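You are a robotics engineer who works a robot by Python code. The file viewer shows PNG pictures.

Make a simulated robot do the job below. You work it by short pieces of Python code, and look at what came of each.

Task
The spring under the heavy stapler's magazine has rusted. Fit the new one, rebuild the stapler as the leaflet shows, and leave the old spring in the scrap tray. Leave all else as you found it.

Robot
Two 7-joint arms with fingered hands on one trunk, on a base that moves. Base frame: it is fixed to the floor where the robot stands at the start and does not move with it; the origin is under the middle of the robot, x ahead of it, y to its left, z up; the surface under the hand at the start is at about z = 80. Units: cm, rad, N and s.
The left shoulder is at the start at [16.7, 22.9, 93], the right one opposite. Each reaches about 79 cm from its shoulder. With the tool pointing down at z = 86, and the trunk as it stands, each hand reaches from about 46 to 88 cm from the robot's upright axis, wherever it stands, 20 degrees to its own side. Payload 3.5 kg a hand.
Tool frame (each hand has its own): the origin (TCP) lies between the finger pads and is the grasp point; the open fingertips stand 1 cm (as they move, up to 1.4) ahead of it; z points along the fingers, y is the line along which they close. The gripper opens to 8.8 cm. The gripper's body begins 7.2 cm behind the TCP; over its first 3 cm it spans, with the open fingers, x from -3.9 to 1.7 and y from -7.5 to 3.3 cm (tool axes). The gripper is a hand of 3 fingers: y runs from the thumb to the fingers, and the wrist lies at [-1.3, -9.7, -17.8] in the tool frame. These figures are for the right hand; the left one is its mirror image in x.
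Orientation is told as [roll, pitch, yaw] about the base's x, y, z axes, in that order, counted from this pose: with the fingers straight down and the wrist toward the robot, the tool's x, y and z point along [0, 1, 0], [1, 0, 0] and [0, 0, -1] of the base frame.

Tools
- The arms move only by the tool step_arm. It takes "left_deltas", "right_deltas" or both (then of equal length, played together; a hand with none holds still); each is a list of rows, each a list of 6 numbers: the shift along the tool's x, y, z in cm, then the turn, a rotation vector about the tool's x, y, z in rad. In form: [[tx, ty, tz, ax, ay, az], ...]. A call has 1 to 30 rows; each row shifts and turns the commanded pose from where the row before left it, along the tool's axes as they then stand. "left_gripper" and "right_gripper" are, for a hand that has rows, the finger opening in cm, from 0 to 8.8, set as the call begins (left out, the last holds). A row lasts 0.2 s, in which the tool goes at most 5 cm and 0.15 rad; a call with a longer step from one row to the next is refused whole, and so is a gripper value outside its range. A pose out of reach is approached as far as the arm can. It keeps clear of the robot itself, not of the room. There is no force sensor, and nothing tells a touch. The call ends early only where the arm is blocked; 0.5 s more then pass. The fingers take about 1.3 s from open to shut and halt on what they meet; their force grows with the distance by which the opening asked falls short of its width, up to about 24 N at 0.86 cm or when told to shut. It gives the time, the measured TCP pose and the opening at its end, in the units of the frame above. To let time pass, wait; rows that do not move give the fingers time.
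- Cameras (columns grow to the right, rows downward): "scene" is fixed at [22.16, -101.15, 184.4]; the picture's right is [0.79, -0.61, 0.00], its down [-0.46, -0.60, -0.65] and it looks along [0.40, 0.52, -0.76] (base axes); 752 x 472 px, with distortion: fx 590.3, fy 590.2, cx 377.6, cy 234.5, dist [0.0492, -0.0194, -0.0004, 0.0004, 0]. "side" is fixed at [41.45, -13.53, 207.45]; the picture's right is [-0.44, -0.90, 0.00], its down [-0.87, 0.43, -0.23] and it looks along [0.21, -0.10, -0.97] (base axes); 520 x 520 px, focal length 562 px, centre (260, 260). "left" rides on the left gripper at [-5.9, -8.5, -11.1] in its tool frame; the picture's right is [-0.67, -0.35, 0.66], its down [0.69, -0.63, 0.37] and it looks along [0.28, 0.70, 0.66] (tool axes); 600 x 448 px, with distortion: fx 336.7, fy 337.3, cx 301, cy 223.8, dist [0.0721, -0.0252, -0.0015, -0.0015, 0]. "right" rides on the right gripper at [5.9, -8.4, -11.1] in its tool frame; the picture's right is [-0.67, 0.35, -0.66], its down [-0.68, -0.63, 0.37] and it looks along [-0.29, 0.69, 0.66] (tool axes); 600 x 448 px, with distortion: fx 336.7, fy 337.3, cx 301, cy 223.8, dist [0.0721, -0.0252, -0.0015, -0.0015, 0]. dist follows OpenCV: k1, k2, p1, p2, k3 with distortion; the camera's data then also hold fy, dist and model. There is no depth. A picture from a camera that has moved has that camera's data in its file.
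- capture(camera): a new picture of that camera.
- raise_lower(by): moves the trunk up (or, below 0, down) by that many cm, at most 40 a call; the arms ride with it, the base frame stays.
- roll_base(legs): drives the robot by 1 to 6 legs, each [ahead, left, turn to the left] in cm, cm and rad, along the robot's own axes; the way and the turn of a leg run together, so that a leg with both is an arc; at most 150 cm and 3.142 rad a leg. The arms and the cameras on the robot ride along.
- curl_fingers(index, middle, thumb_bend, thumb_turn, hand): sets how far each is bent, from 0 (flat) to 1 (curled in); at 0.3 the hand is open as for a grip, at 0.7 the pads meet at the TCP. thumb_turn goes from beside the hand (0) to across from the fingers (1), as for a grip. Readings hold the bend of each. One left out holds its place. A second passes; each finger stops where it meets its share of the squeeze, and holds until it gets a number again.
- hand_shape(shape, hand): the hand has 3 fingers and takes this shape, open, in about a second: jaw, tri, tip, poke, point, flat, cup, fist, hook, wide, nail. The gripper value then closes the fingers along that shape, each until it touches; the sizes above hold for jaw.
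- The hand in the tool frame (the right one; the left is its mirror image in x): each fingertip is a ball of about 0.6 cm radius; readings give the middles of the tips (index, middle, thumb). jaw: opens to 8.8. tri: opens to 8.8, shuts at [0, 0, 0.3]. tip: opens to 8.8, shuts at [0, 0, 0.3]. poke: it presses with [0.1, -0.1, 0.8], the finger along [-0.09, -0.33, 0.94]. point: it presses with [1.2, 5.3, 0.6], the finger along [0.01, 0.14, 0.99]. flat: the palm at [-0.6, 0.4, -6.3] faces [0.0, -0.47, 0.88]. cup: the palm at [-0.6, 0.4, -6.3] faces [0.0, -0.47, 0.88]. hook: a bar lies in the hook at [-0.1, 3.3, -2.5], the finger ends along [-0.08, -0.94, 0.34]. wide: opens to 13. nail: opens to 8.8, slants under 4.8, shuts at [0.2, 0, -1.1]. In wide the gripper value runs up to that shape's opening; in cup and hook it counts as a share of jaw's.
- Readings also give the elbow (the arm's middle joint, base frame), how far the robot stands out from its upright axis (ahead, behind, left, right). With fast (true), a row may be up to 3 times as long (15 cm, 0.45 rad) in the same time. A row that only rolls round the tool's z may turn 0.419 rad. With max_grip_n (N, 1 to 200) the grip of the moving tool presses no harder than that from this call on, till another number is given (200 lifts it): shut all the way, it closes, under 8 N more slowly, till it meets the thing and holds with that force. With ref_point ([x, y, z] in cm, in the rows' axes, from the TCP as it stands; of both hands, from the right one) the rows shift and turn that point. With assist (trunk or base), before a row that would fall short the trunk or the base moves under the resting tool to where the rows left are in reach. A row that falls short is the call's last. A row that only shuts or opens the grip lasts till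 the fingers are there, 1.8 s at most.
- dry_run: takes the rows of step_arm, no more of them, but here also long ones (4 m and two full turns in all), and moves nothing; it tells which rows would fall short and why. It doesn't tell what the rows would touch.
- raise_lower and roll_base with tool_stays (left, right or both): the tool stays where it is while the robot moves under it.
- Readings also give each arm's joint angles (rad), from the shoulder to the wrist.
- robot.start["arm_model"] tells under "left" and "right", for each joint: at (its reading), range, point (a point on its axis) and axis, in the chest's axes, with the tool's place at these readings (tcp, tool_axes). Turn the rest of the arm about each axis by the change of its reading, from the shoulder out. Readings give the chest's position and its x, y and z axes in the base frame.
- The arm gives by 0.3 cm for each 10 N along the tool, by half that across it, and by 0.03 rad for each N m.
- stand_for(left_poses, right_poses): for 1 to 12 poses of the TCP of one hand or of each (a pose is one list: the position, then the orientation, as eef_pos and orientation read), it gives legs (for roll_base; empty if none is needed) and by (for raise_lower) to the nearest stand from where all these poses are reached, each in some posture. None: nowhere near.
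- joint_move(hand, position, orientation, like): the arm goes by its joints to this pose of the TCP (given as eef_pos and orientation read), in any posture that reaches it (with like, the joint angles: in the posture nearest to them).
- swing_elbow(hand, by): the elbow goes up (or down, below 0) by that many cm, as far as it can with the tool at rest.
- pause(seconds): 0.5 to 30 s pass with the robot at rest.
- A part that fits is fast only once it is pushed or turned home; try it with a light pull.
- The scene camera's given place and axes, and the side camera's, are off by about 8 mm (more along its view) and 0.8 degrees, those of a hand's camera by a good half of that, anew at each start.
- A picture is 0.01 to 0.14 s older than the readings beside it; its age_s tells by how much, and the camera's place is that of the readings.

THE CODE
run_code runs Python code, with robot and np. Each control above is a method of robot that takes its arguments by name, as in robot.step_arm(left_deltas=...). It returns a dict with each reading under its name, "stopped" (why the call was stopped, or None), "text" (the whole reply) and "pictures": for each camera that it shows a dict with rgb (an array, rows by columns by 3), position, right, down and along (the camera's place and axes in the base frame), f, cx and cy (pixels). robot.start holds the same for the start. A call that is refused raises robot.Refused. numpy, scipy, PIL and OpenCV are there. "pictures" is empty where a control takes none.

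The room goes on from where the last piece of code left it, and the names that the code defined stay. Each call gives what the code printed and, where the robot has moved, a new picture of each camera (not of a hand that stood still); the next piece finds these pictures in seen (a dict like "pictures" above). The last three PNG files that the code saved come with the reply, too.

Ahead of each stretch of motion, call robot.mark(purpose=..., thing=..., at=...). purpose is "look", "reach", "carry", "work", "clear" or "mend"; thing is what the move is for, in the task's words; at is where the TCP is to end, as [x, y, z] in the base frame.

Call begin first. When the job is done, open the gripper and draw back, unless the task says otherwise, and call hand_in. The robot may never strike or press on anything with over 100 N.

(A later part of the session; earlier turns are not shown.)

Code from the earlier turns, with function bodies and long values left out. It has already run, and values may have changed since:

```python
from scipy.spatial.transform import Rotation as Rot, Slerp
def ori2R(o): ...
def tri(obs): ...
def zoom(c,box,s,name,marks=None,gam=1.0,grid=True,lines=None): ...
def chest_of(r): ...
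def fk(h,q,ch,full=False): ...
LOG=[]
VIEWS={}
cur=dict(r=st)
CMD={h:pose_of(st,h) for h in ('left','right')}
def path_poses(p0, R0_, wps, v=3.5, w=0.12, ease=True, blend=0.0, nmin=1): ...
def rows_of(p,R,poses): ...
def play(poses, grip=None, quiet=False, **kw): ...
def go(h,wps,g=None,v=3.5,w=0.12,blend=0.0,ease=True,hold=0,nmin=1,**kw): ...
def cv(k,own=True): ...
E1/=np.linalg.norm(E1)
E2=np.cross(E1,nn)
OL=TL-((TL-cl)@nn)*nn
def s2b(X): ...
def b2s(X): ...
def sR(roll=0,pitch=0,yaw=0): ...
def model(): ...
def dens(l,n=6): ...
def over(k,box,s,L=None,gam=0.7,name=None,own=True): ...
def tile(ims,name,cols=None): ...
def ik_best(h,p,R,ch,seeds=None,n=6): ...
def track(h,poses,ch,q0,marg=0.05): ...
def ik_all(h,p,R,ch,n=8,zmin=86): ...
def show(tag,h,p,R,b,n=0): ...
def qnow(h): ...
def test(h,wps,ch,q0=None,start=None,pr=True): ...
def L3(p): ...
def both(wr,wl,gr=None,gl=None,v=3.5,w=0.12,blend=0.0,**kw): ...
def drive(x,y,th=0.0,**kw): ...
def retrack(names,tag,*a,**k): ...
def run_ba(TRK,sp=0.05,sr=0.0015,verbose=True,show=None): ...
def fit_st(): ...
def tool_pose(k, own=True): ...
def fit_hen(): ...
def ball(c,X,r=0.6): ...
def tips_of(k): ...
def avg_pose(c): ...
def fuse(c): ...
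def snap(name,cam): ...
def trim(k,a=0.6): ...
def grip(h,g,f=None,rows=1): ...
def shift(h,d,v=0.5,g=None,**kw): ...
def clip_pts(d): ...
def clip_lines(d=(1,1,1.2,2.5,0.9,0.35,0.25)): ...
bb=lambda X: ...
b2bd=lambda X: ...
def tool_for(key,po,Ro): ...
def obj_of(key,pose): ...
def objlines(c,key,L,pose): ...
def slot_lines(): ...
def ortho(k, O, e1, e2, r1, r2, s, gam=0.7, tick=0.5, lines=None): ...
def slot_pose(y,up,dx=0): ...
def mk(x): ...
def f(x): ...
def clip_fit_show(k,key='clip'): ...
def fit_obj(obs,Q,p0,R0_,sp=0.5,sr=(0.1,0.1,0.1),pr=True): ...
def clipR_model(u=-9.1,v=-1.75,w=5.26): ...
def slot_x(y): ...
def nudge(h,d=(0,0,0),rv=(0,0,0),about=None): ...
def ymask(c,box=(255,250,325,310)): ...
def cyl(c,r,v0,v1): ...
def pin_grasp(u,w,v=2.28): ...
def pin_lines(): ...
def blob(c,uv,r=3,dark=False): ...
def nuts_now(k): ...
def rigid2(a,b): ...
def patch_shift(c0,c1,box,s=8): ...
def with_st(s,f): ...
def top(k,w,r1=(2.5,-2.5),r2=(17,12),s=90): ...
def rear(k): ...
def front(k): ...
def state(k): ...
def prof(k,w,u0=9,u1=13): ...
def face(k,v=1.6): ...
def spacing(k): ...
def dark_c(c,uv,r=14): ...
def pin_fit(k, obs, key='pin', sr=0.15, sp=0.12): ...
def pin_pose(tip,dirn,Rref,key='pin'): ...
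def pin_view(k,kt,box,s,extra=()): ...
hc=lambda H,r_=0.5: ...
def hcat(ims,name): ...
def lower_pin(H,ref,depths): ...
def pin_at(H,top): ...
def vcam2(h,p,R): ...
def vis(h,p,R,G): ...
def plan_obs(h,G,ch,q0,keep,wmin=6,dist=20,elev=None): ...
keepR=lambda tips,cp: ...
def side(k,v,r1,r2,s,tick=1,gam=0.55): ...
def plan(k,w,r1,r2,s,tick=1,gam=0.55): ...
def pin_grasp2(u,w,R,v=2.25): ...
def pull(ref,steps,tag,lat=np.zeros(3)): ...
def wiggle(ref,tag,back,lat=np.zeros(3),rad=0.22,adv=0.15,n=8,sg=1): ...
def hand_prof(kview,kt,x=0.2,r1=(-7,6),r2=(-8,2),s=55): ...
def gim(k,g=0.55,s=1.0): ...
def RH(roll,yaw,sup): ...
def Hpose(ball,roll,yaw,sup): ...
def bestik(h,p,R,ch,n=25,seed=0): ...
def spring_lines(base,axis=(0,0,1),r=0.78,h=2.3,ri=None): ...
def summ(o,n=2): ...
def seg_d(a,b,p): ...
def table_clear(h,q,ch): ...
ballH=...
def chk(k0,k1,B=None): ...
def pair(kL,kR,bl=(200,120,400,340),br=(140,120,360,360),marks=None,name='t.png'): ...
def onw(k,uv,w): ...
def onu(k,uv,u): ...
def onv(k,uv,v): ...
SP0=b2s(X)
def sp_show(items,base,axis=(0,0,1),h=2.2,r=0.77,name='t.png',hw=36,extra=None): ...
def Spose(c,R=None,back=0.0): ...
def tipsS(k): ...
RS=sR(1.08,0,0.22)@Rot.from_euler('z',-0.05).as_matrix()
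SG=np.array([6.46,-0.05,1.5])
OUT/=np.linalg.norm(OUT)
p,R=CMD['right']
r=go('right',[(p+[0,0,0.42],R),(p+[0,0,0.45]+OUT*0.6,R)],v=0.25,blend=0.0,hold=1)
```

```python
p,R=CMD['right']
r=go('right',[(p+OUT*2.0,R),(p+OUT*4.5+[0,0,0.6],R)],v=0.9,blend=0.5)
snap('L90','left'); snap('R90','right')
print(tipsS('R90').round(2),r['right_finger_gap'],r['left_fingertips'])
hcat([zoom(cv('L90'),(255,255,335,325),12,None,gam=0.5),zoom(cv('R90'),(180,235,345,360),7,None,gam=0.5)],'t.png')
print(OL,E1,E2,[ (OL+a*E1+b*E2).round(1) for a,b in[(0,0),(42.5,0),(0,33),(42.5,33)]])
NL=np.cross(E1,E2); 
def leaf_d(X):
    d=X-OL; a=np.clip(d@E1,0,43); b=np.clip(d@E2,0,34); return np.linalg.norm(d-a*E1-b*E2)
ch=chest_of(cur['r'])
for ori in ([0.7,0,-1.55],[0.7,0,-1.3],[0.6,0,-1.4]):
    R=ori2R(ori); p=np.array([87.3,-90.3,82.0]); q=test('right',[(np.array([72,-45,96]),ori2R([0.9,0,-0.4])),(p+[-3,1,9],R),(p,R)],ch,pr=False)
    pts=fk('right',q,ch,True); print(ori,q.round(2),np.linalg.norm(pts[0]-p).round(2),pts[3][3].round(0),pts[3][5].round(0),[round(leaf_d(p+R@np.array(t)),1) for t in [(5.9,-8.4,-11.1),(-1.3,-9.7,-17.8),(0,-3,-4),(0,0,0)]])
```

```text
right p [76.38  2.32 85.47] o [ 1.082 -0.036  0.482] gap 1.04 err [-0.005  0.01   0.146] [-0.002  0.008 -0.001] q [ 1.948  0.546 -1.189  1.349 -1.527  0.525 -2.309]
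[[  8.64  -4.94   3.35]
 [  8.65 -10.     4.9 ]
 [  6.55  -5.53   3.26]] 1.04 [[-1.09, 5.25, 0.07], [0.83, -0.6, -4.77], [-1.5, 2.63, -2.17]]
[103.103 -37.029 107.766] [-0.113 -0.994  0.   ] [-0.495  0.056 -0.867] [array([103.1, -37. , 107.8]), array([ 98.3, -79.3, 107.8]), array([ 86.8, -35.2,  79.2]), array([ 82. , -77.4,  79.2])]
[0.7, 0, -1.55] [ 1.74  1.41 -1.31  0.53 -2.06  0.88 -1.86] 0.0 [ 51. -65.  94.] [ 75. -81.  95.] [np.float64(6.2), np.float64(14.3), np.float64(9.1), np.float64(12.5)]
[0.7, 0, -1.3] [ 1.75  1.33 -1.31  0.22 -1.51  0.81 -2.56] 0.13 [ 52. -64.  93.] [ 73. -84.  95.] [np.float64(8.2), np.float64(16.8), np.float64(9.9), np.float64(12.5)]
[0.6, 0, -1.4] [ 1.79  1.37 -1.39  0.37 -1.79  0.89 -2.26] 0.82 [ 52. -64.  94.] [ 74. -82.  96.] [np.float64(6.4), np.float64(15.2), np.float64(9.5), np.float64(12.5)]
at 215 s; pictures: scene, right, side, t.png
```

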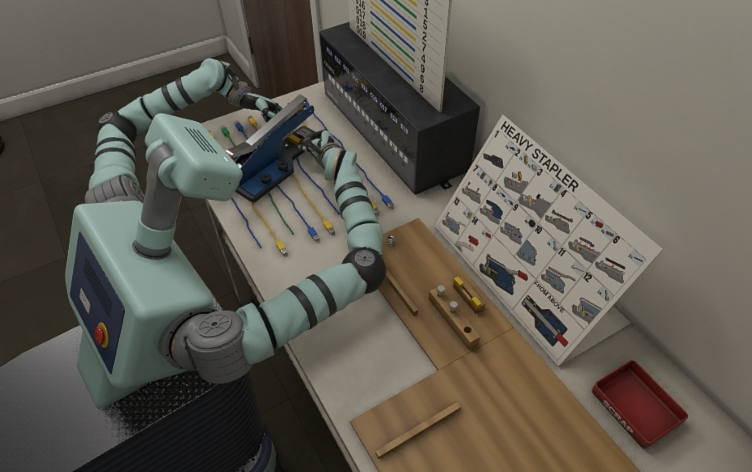

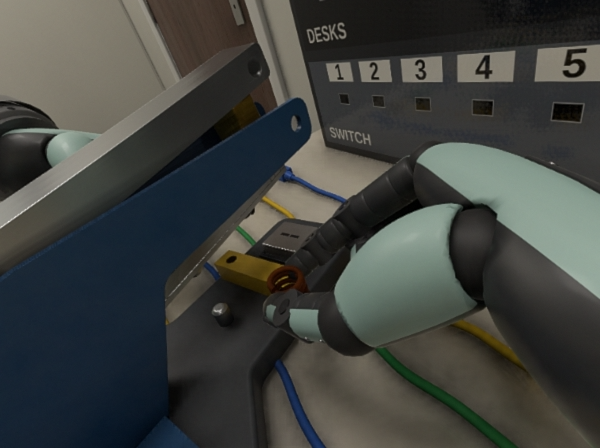

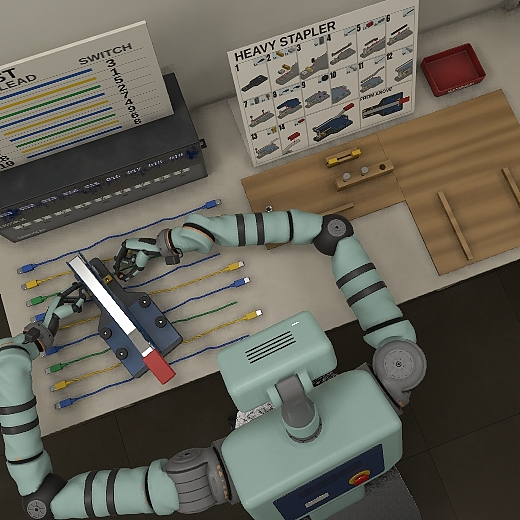

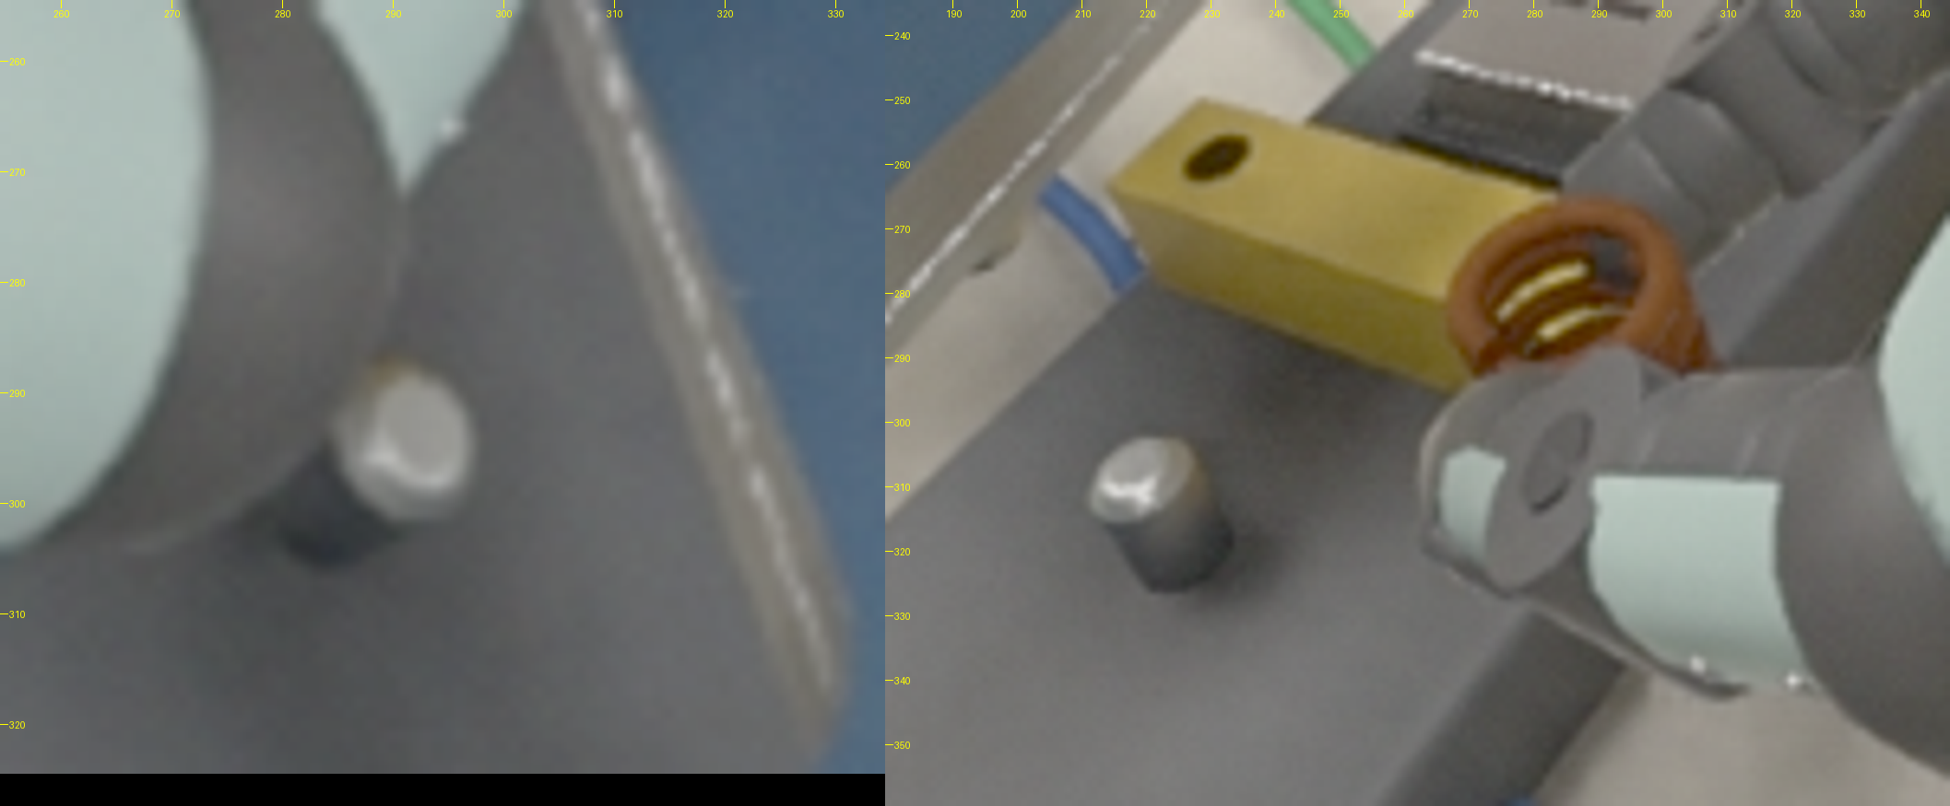

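```python
X,e=tri([(cv('L90'),np.array((292.8,293.6))),(cv('R90'),np.array((218.7,306.6)))]); PEG=b2s(X); print('peg top',PEG.round(2),e)
print('chest z range',np.round([min(l[1]['chest position'][2] for l in LOG),max(l[1]['chest position'][2] for l in LOG)],2), cur['r']['chest position'])
RT=ori2R([0.72,0,-1.65]); pT=np.array([87.3,-89.6,82.6])
p,R=CMD['right']
wT=[(p+OUT*4+[0,0,3],R),(np.array([73,-45,96]),ori2R([0.9,0,-0.5])),(np.array([80,-84,93]),ori2R([0.75,0,-1.5])),(pT+[-2.5,0,4.5],RT),(pT,RT)]
ps=path_poses(p,R,wT,v=4.2,w=0.12,blend=1.5); print(len(ps))
print('leaf',min(leaf_d(a+b@np.array(t)) for a,b in ps for t in [(5.9,-8.4,-11.1),(0,-3,-4),(0,0,0),(0,3,-3)]))
Q,wst=track('right',ps,ch,qnow('right')); print(Q[::5].round(2),Q[-1].round(2),wst, [fk('right',q,ch,True)[3][3].round(0).tolist() for q in Q[::5]])
d=robot.dry_run(right_deltas=rows_of(p,R,wT)); print(d['text'][:500])
```

```text
peg top [ 6.49 -0.08  0.8 ] [[-0.1, -0.8], [-0.4, 0.5]]
chest z range [91.25 92.19] [25.89, -18.37, 91.86]
27
leaf 5.483501256441476
[[ 1.93  0.57 -1.15  1.33 -1.47  0.57 -2.41]
 [ 2.04  1.25 -1.29  1.96 -1.95  0.59 -1.58]
 [ 2.09  1.84 -1.26  2.22 -1.95  0.83 -1.54]
 [ 2.04  2.1  -1.29  2.05 -2.01  1.   -1.64]
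 [ 1.95  1.98 -1.33  1.55 -2.24  1.15 -1.63]
 [ 1.8   1.49 -1.4   0.7  -2.22  0.97 -1.62]] [ 1.78  1.45 -1.39  0.65 -2.21  0.95 -1.62] 0.003676651318236937 [[62.0, -43.0, 90.0], [55.0, -60.0, 98.0], [40.0, -69.0, 101.0], [32.0, -70.0, 101.0], [36.0, -70.0, 100.0], [49.0, -66.0, 95.0]]
every row is in reach
right fingertips at the last pose, as now bent (base frame): [[87.3, -90.7, 82.4], [83.3, -89.1, 85.8], [87.3, -88.4, 82.4]]
at 215 s; pictures: scene, side
```

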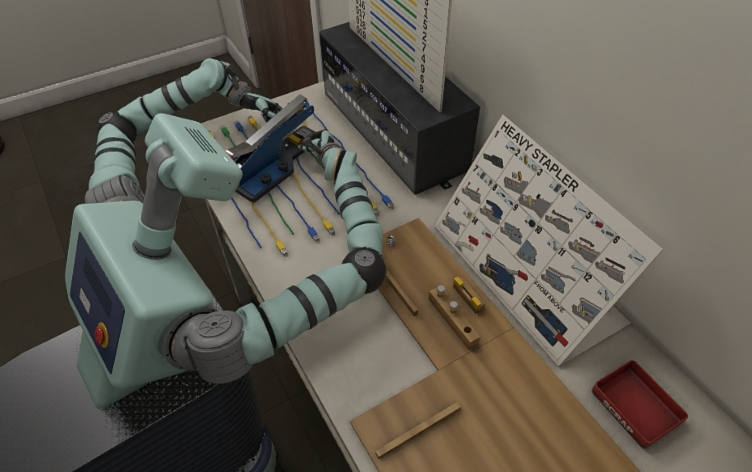

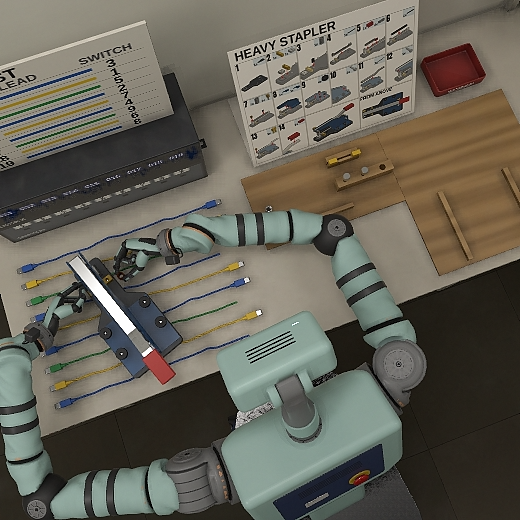

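```python
robot.mark(purpose='carry',thing='the rusty spring, to the scrap tray',at=L3(pT))
ps=path_poses(*CMD['right'],wT[:-1]+[(pT+[-0.5,0,1.2],RT)],v=3.8,w=0.11,blend=1.5)+[(pT+[-0.2,0,0.4],RT),(pT,RT)]
print(len(ps))
r=play({'right':ps})
snap('L91','left'); snap('R91','right'); snap('S91','scene'); snap('D91','side')
print(r['left_fingertips'],ballH('L91'),r['chest position'],r['right_elbow'])
print('left view',patch_shift(VIEWS['L90'],VIEWS['L91'],(245,70,290,125)),patch_shift(VIEWS['L90'],VIEWS['L91'],(310,45,370,100)),patch_shift(VIEWS['L90'],VIEWS['L91'],(302,90,320,120)))
hcat([zoom(cv('S91'),(540,320,700,455),6,None,gam=0.6),zoom(cv('D91'),(390,30,495,120),9,None,gam=0.6)],'t.png')
```

```text
31
right p [ 87.21 -89.57  82.71] o [ 0.72   0.002 -1.646] gap 1.03 err [-0.09  0.03  0.11] [ 0.002 -0.     0.004] q [ 1.758  1.484 -1.342  0.716 -2.253  0.974 -1.602]
[[-1.11, 5.21, -0.05], [0.83, -0.6, -4.77], [-1.5, 2.63, -2.17]] [10.55   0.406  4.285] [25.79, -18.6, 91.89] [48.61, -66.48, 95.06]
left view [-2.84 -0.84  0.99] [-0.8  -0.74  0.97] [-1.99 -0.29  0.82]
at 223 s; pictures: scene, right, left, side, t.png
```

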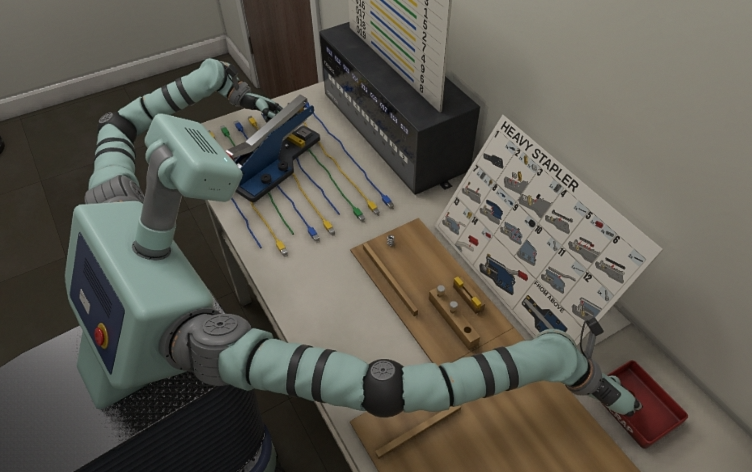

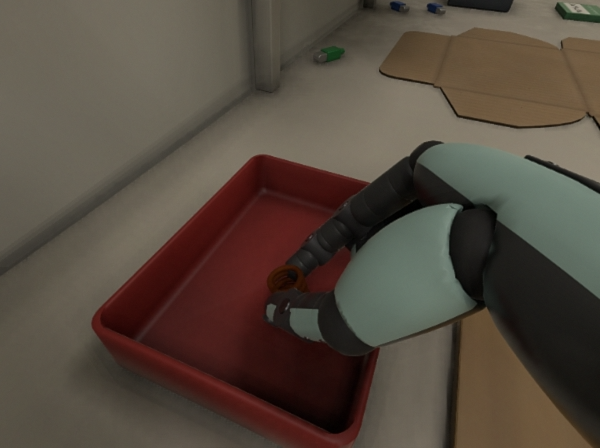

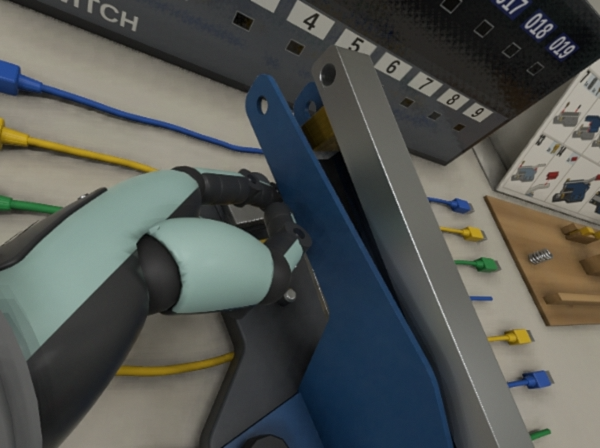

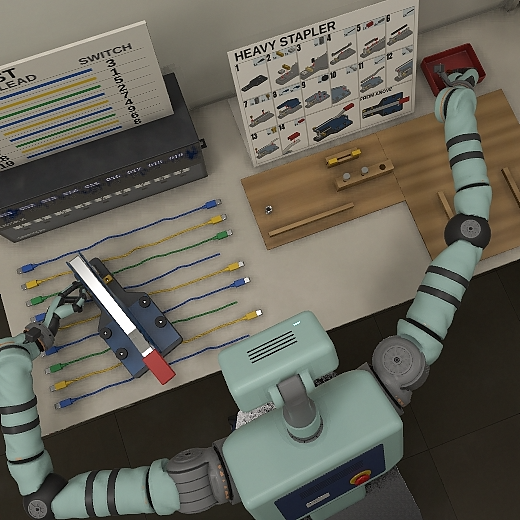

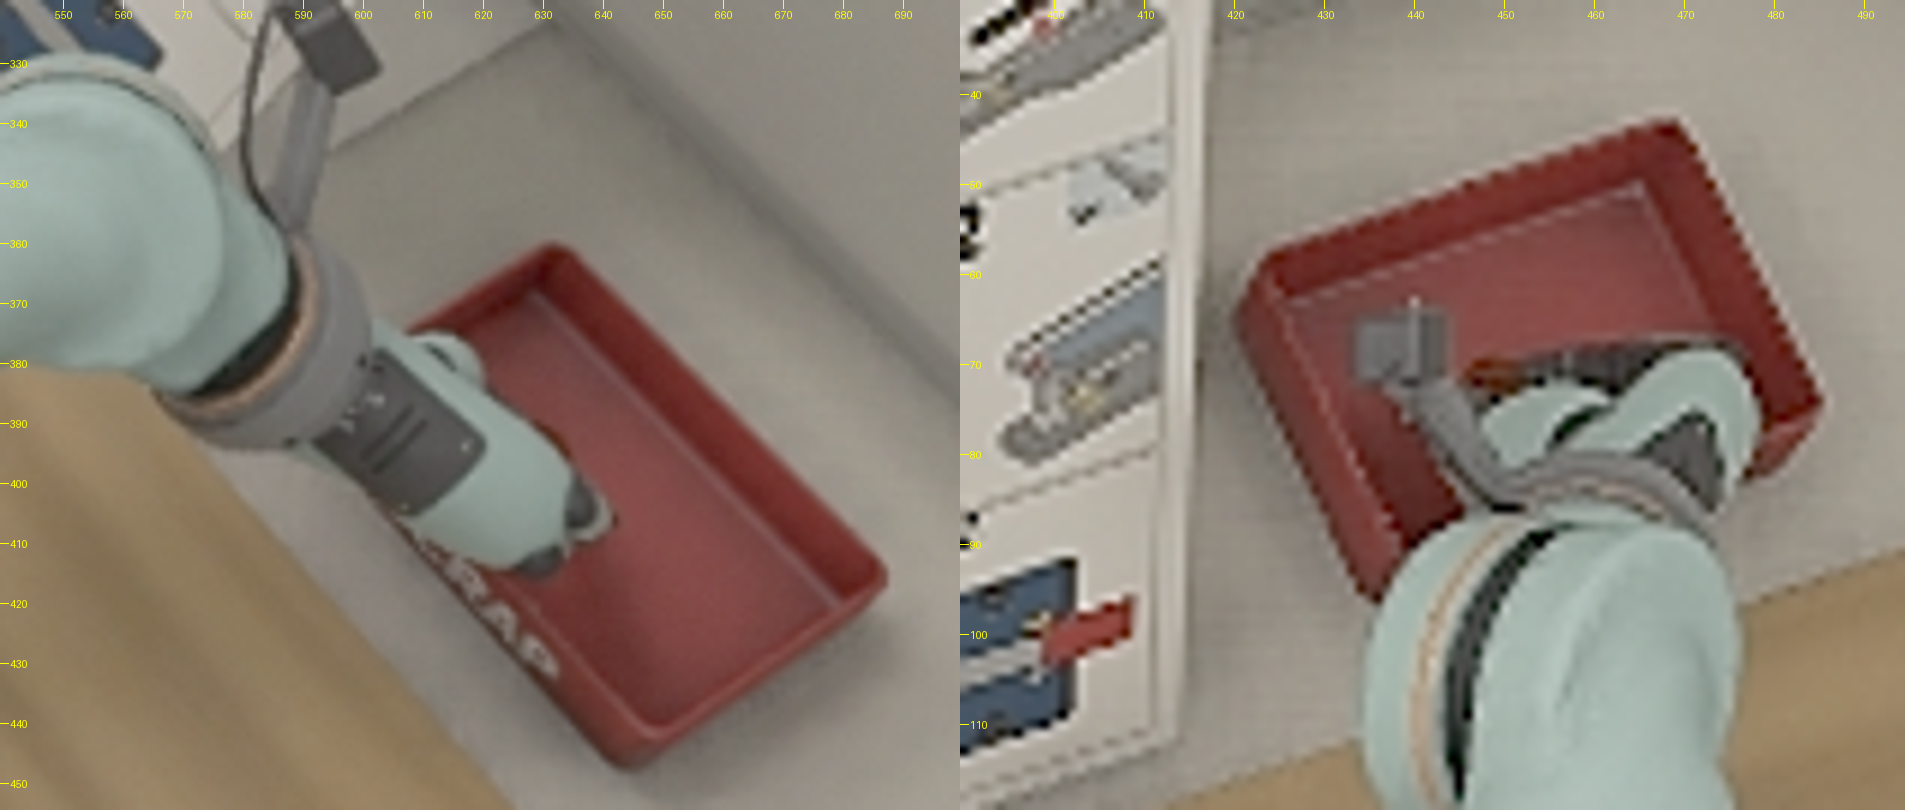

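```python
robot.mark(purpose='clear',thing='the rusty spring',at=L3(pT+[-2.5,0,4.5]))
p,R=CMD['right']
r=play({'right':[(p+[0,0,-0.15],R)]})
r=play({'right':[CMD['right']]*2},{'right':2.5})
snap('R92','right')
X,e=tri([(cv('R77'),np.array((197.3,330.3))),(cv('R28'),np.array((436.5,409.5)))]); print(X.round(2),e)
RN=Rot.from_euler('z',-0.51).as_matrix()@RS
MIDc=np.array([0.04,-0.05,0.22])
NG=np.array([76.0,-34.1,82.3])
pN=NG-RN@MIDc
wN=[(pT+[-2.5,0,4.5],RT),(np.array([79,-83,93]),ori2R([0.75,0,-1.5])),(np.array([74,-52,95]),ori2R([0.95,0,-0.45])),(pN-RN[:,2]*5+[0,0,3.5],RN),(pN-RN[:,2]*3.2+[0,0,0.4],RN)]
q=test('right',wN+[(pN,RN)],chest_of(cur['r']))
ps=path_poses(*CMD['right'],wN,v=3.8,w=0.11,blend=1.5); print(len(ps))
def hand_pts(p,R): return p+np.array([[0,0,0.3],[-1.4,4,-7],[-1.3,-9.7,-17.8],[-0.6,-3,-11],[-0.9,2.2,-2.5],[-1.3,-14,-23]])@R.T
for a,b in ps[-14::2]:
    H=hand_pts(a,b); print(a.round(0),np.min(np.linalg.norm(H[:,None]-np.array([[74.1,-53,85.5],[73.6,-57.4,85.5],[80,-53,83.5],[79.5,-59,83.5]])[None],axis=2),1).round(1))
zoom(cv('R92'),(180,200,400,400),4,'t.png',gam=0.5)
```

```text
right p [ 87.17 -89.5   82.43] o [ 0.72   0.002 -1.646] gap 1.03 err [-0.13  0.1  -0.02] [ 0.002 -0.     0.004] q [ 1.754  1.484 -1.342  0.717 -2.253  0.972 -1.599]
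right p [ 87.17 -89.52  82.41] o [ 0.72   0.002 -1.646] gap 2.33 err [-0.13  0.08 -0.04] [ 0.002 -0.     0.004] q [ 1.754  1.484 -1.342  0.717 -2.253  0.972 -1.599]
[ 76.1  -34.15  82.73] [[-0.5, 1.6], [0.5, -1.4]]
   right [ 84.8 -89.6  87.1] q [ 1.84  1.58 -1.35  0.84 -2.3   1.08 -1.64] el [ 47. -68.  97.] miss 0.00
   right [ 79 -83  93] q [ 1.9   1.92 -1.31  1.4  -2.33  1.22 -1.61] el [ 37. -70. 100.] miss 0.00
   right [ 74 -52  95] q [ 2.08  2.1  -1.38  2.04 -1.49  0.69 -2.05] el [ 32. -71. 100.] miss 0.00
   right [ 75.8 -38.7  88.2] q [ 1.99  1.79 -1.54  2.02 -0.73  0.29 -2.75] el [ 41. -70.  99.] miss 0.00
   right [ 75.9 -37.1  84.3] q [ 1.89  1.73 -1.54  2.05 -0.66  0.16 -2.8 ] el [ 43. -69.  98.] miss 0.00
   right [ 76.  -34.3  82.4] q [ 2.05  1.65 -1.76  2.07 -0.76  0.01 -2.63] el [ 45. -68.  99.] miss 0.00
21
[ 77. -73.  94.] [17.2 24.8 26.5 23.  20.7 31. ]
[ 76. -67.  94.] [12.8 20.3 26.2 20.5 15.9 31.7]
[ 75. -61.  94.] [ 9.5 16.1 25.7 18.4 11.9 31.8]
[ 75. -54.  95.] [ 9.  13.  24.5 16.8  9.9 30.8]
[ 75. -48.  93.] [ 8.9 10.6 20.9 13.9  8.4 27.1]
[ 75. -42.  90.] [12.1  8.7 15.3  9.6  9.9 20.7]
[ 76. -38.  85.] [15.8  9.4 10.9  7.3 13.1 15.5]
at 225 s; pictures: scene, right, side, t.png
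```

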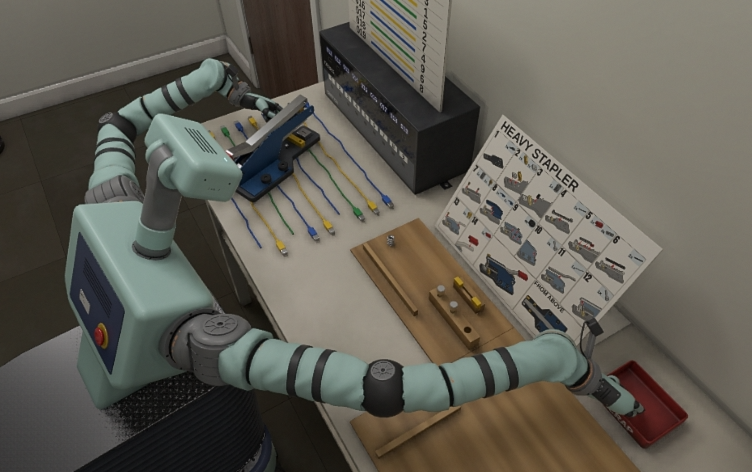

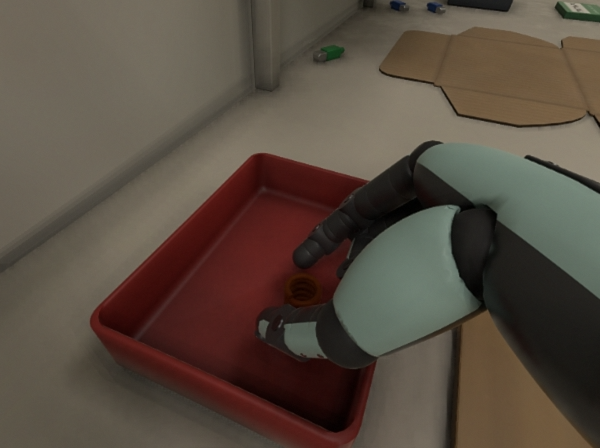

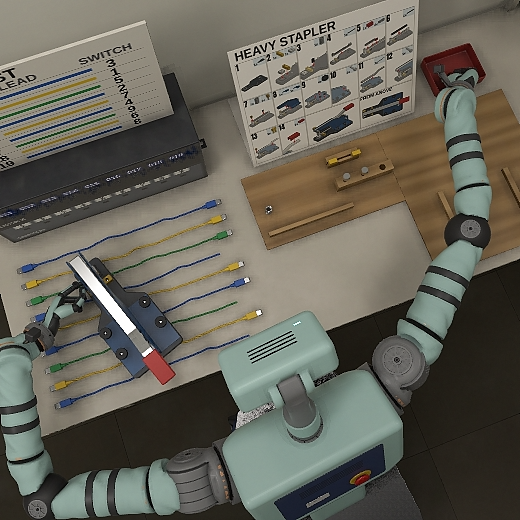

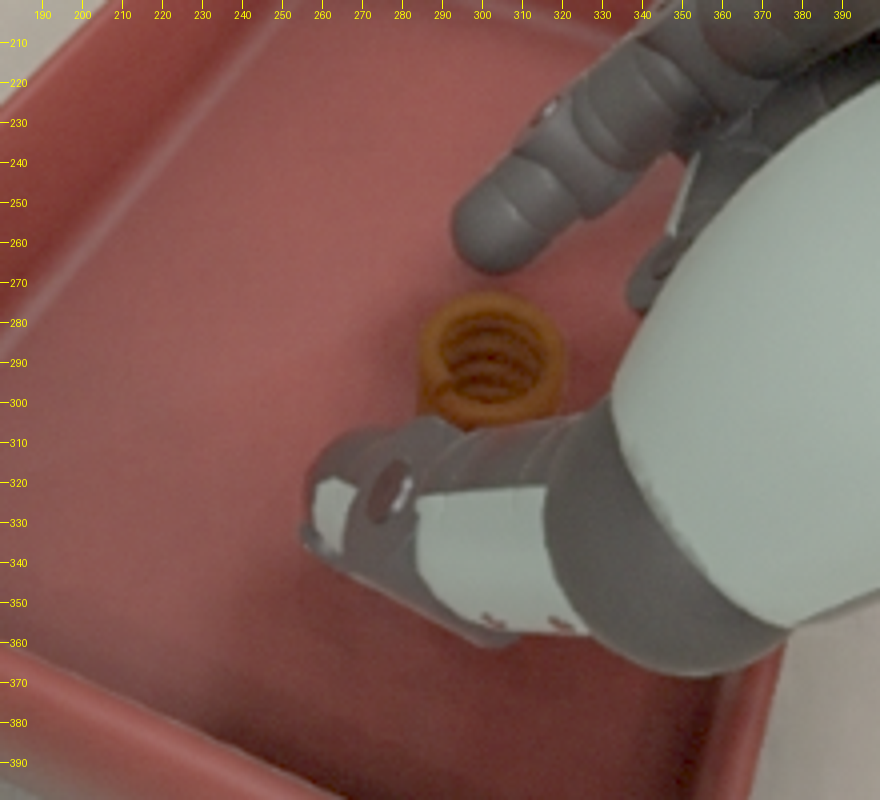

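```python
RN=Rot.from_euler('z',-0.68).as_matrix()@RS
pN=NG-RN@MIDc
wN=[(pT+[-0.6,0,2.2],RT),(pT+[-2.5,0,5],RT),(np.array([79,-83,93]),ori2R([0.75,0,-1.5])),(np.array([73,-52,95]),ori2R([0.95,0,-0.55])),(pN-RN[:,2]*5+[0,0,3.5],RN),(pN-RN[:,2]*3.0+[0,0,0.3],RN)]
q=test('right',wN+[(pN,RN)],chest_of(cur['r']))
robot.mark(purpose='reach',thing='the new spring',at=L3(pN))
r=go('right',wN,v=3.8,w=0.11,blend=1.2,hold=1)
snap('L93','left'); snap('R93','right'); snap('S93','scene'); snap('D93','side')
print(r['left_fingertips'],ballH('L93'),r['chest position'],r['right_elbow'])
sp_show(['R93','L93','R77'],[76.0,-34.1,80.62],h=2.05)
```

```text
right [ 86.7 -89.6  84.8] q [ 1.8   1.48 -1.35  0.7  -2.26  1.02 -1.65] el [ 49. -66.  96.] miss 0.00
   right [ 84.8 -89.6  87.6] q [ 1.85  1.58 -1.35  0.83 -2.3   1.09 -1.66] el [ 47. -68.  97.] miss 0.00
   right [ 79 -83  93] q [ 1.91  1.92 -1.32  1.4  -2.33  1.22 -1.61] el [ 37. -70. 100.] miss 0.00
   right [ 73 -52  95] q [ 2.07  2.14 -1.36  2.14 -1.71  0.72 -1.79] el [ 30. -71. 100.] miss 0.00
   right [ 75.  -38.6  88.2] q [ 1.98  1.84 -1.51  2.18 -1.92  0.24 -1.46] el [ 40. -70. 100.] miss 0.00
   right [ 75.4 -36.9  84.1] q [ 1.77  1.76 -1.4   2.19 -2.55  0.24 -0.89] el [ 42. -70.  98.] miss 0.00
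   right [ 76.  -34.3  82.4] q [ 1.67  1.66 -1.31  2.19 -2.76  0.34 -0.77] el [ 44. -69.  96.] miss 0.00
right p [ 75.43 -36.98  84.1 ] o [ 1.081 -0.04  -0.194] gap 2.3 err [ 0.005 -0.08   0.015] [0.002 0.004 0.003] q [ 1.73   1.772 -1.361  2.203 -2.548  0.232 -0.895]
[[-1.12, 5.31, 0.04], [0.83, -0.6, -4.77], [-1.5, 2.63, -2.17]] [10.718  0.356  4.252] [25.74, -18.55, 92.13] [41.39, -69.96, 98.24]
at 231 s; pictures: scene, right, left, side, t.png
```

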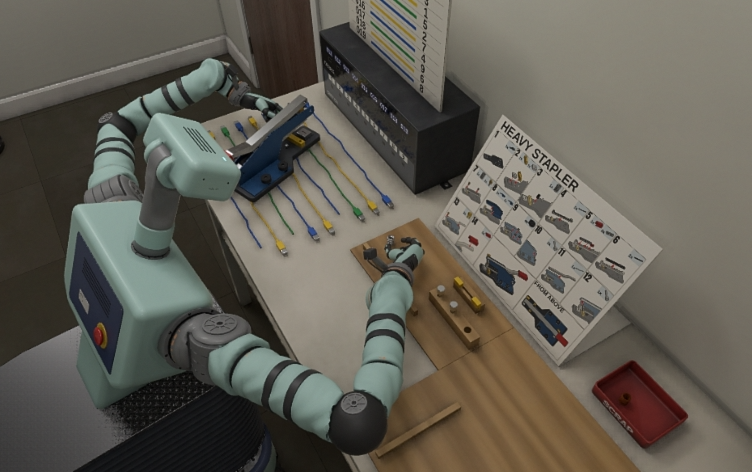

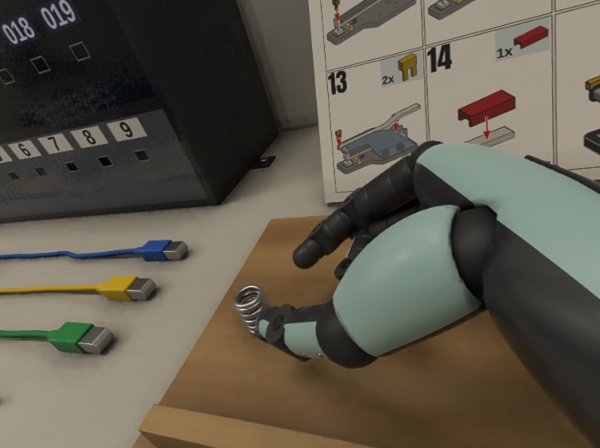

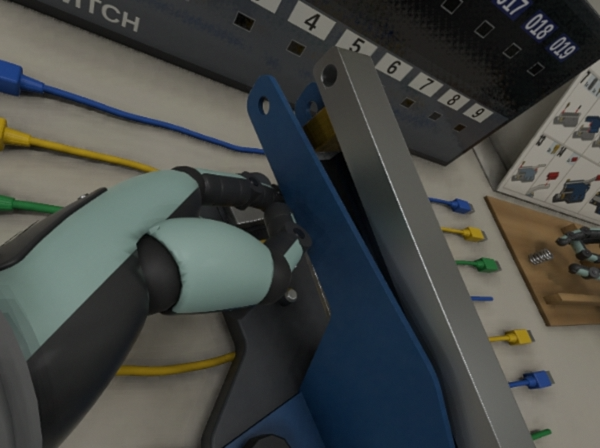

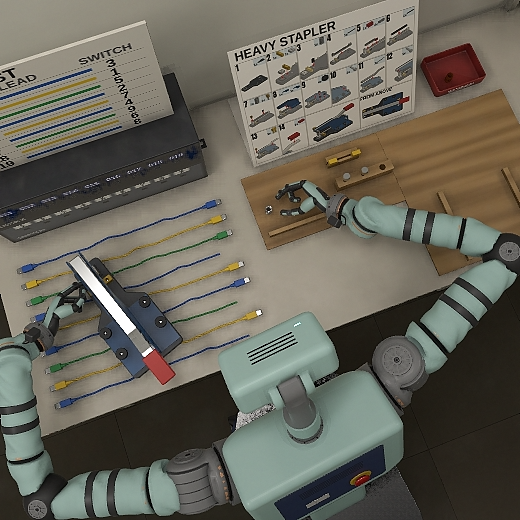

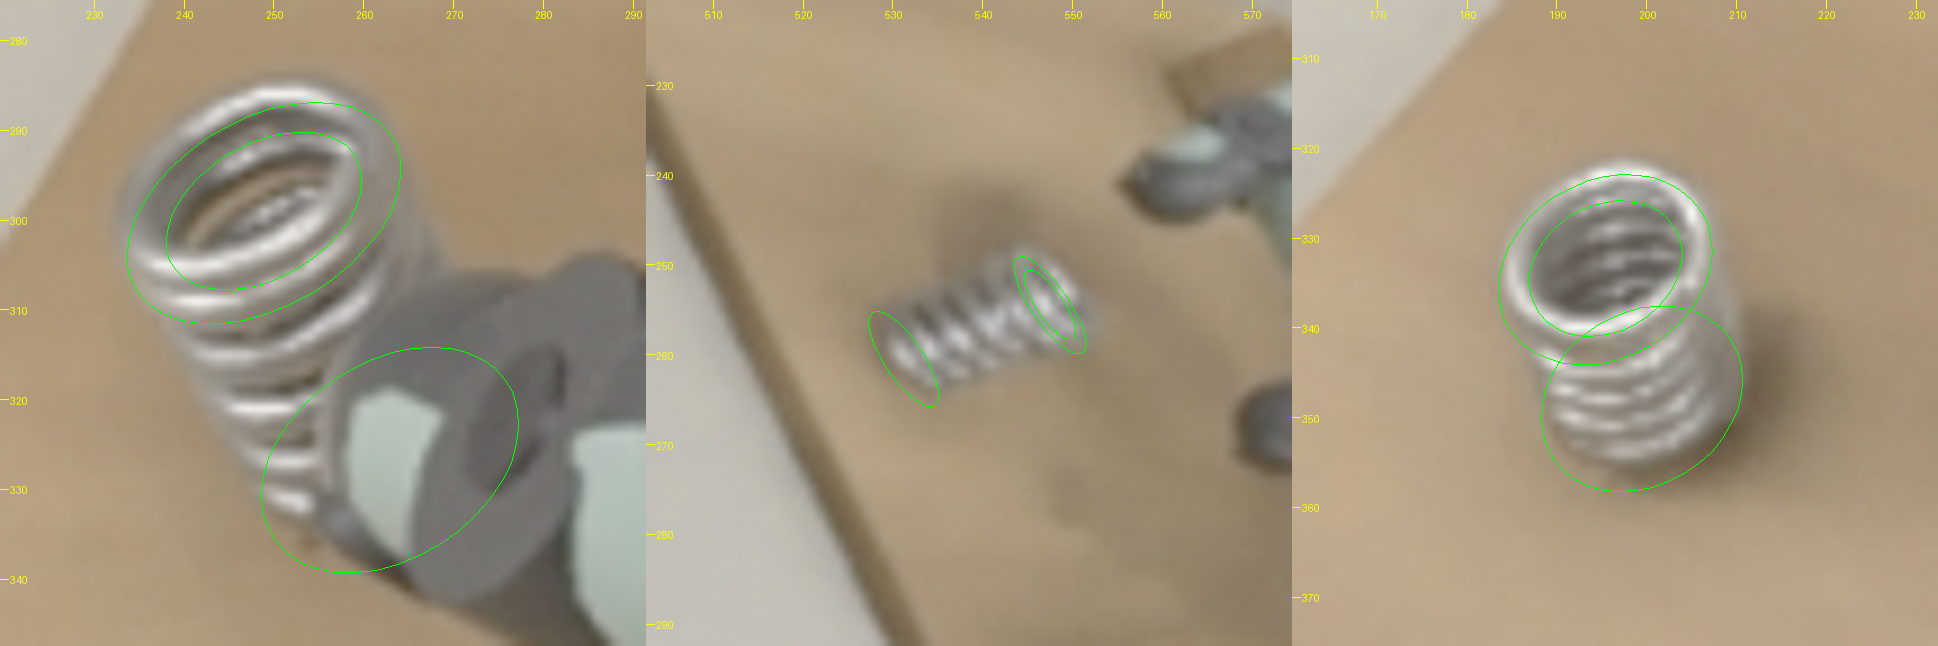

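```python
obs=[(cv('R93'),np.array((248.3,296.0))),(cv('L93'),np.array((548.3,254.0))),(cv('R77'),np.array((195.6,331.5))),(cv('R28'),np.array((436.3,409.5)))]
X,e=tri(obs); print(X.round(2),e)
X2,e=tri(obs[:2]); print(X2.round(2),e)
X3,e=tri([obs[0],obs[2]]); print(X3.round(2),e)
NT=X
sp_show(['R93','L93','R77'],NT-[0,0,2.0],h=2.0)
```

```text
[ 76.02 -34.11  82.81] [[-0.1, 0.4], [0.3, -0.1], [-0.1, 0.5], [0.3, -0.9]]
[ 76.05 -34.1   82.8 ] [[-0.0, 0.1], [0.1, -0.3]]
[ 76.06 -34.09  82.79] [[-0.0, 0.0], [0.1, 0.0]]
at 231 s; pictures: t.png
```

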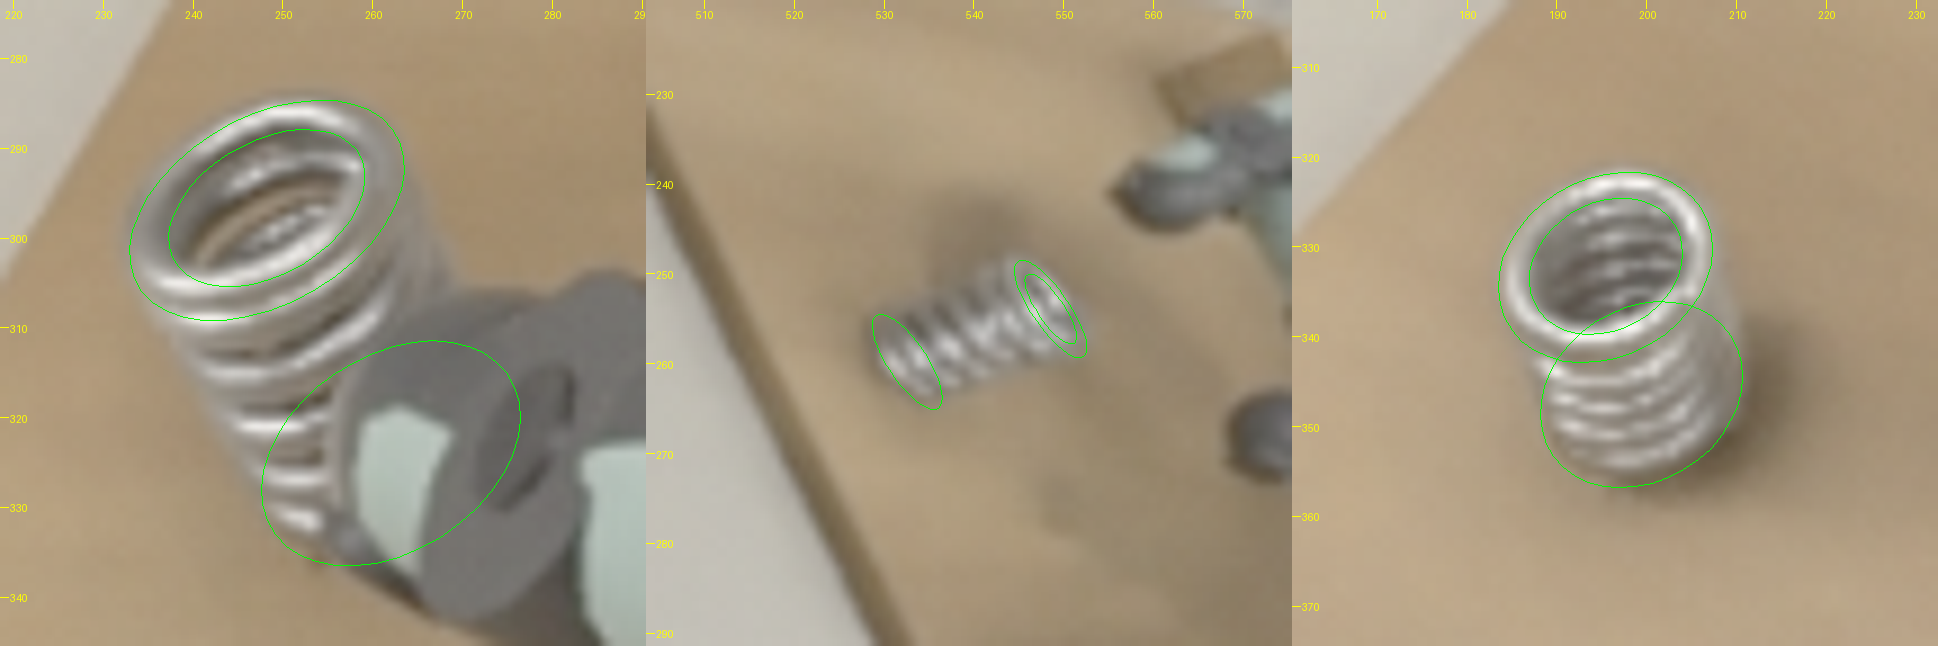

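```python
NT=np.array([76.05,-34.10,82.80])
hz=RN[:,2].copy(); hz[2]=0; hz/=np.linalg.norm(hz)
NG=NT-[0,0,0.32]-hz*0.08; pN=NG-RN@MIDc
trim('R93',0.8)
r=go('right',[(pN-RN[:,2]*1.2+[0,0,0.05],RN),(pN,RN)],v=0.8,blend=0.4,hold=1)
snap('L94','left'); snap('R94','right')
p,R=tool_pose('R94'); print('ring in tool',(R.T@(NT-p)).round(2),r['right_fingertips'])
p,R=tool_pose('R86'); print('old ring in tool',(R.T@(s2b(SP0)-p)).round(2))
sp_show(['R94','L94'],NT-[0,0,2.0],h=2.0,hw=48)
```

```text
trim right [ 0.04 -0.08  0.02] [1.3 2.8 2.8]
right p [ 75.98 -34.29  82.48] o [ 1.076 -0.047 -0.204] gap 2.3 err [-0.057  0.106 -0.071] [-0.004 -0.002 -0.007] q [ 1.642  1.688 -1.241  2.222 -2.702  0.365 -0.827]
ring in tool [0.33 0.01 0.07] [[0.02, 1.82, 0.36], [-0.71, -0.32, -4.01], [-0.04, -1.84, 0.32]]
old ring in tool [0.39 0.01 0.24]
at 233 s; pictures: scene, right, side, t.png
```

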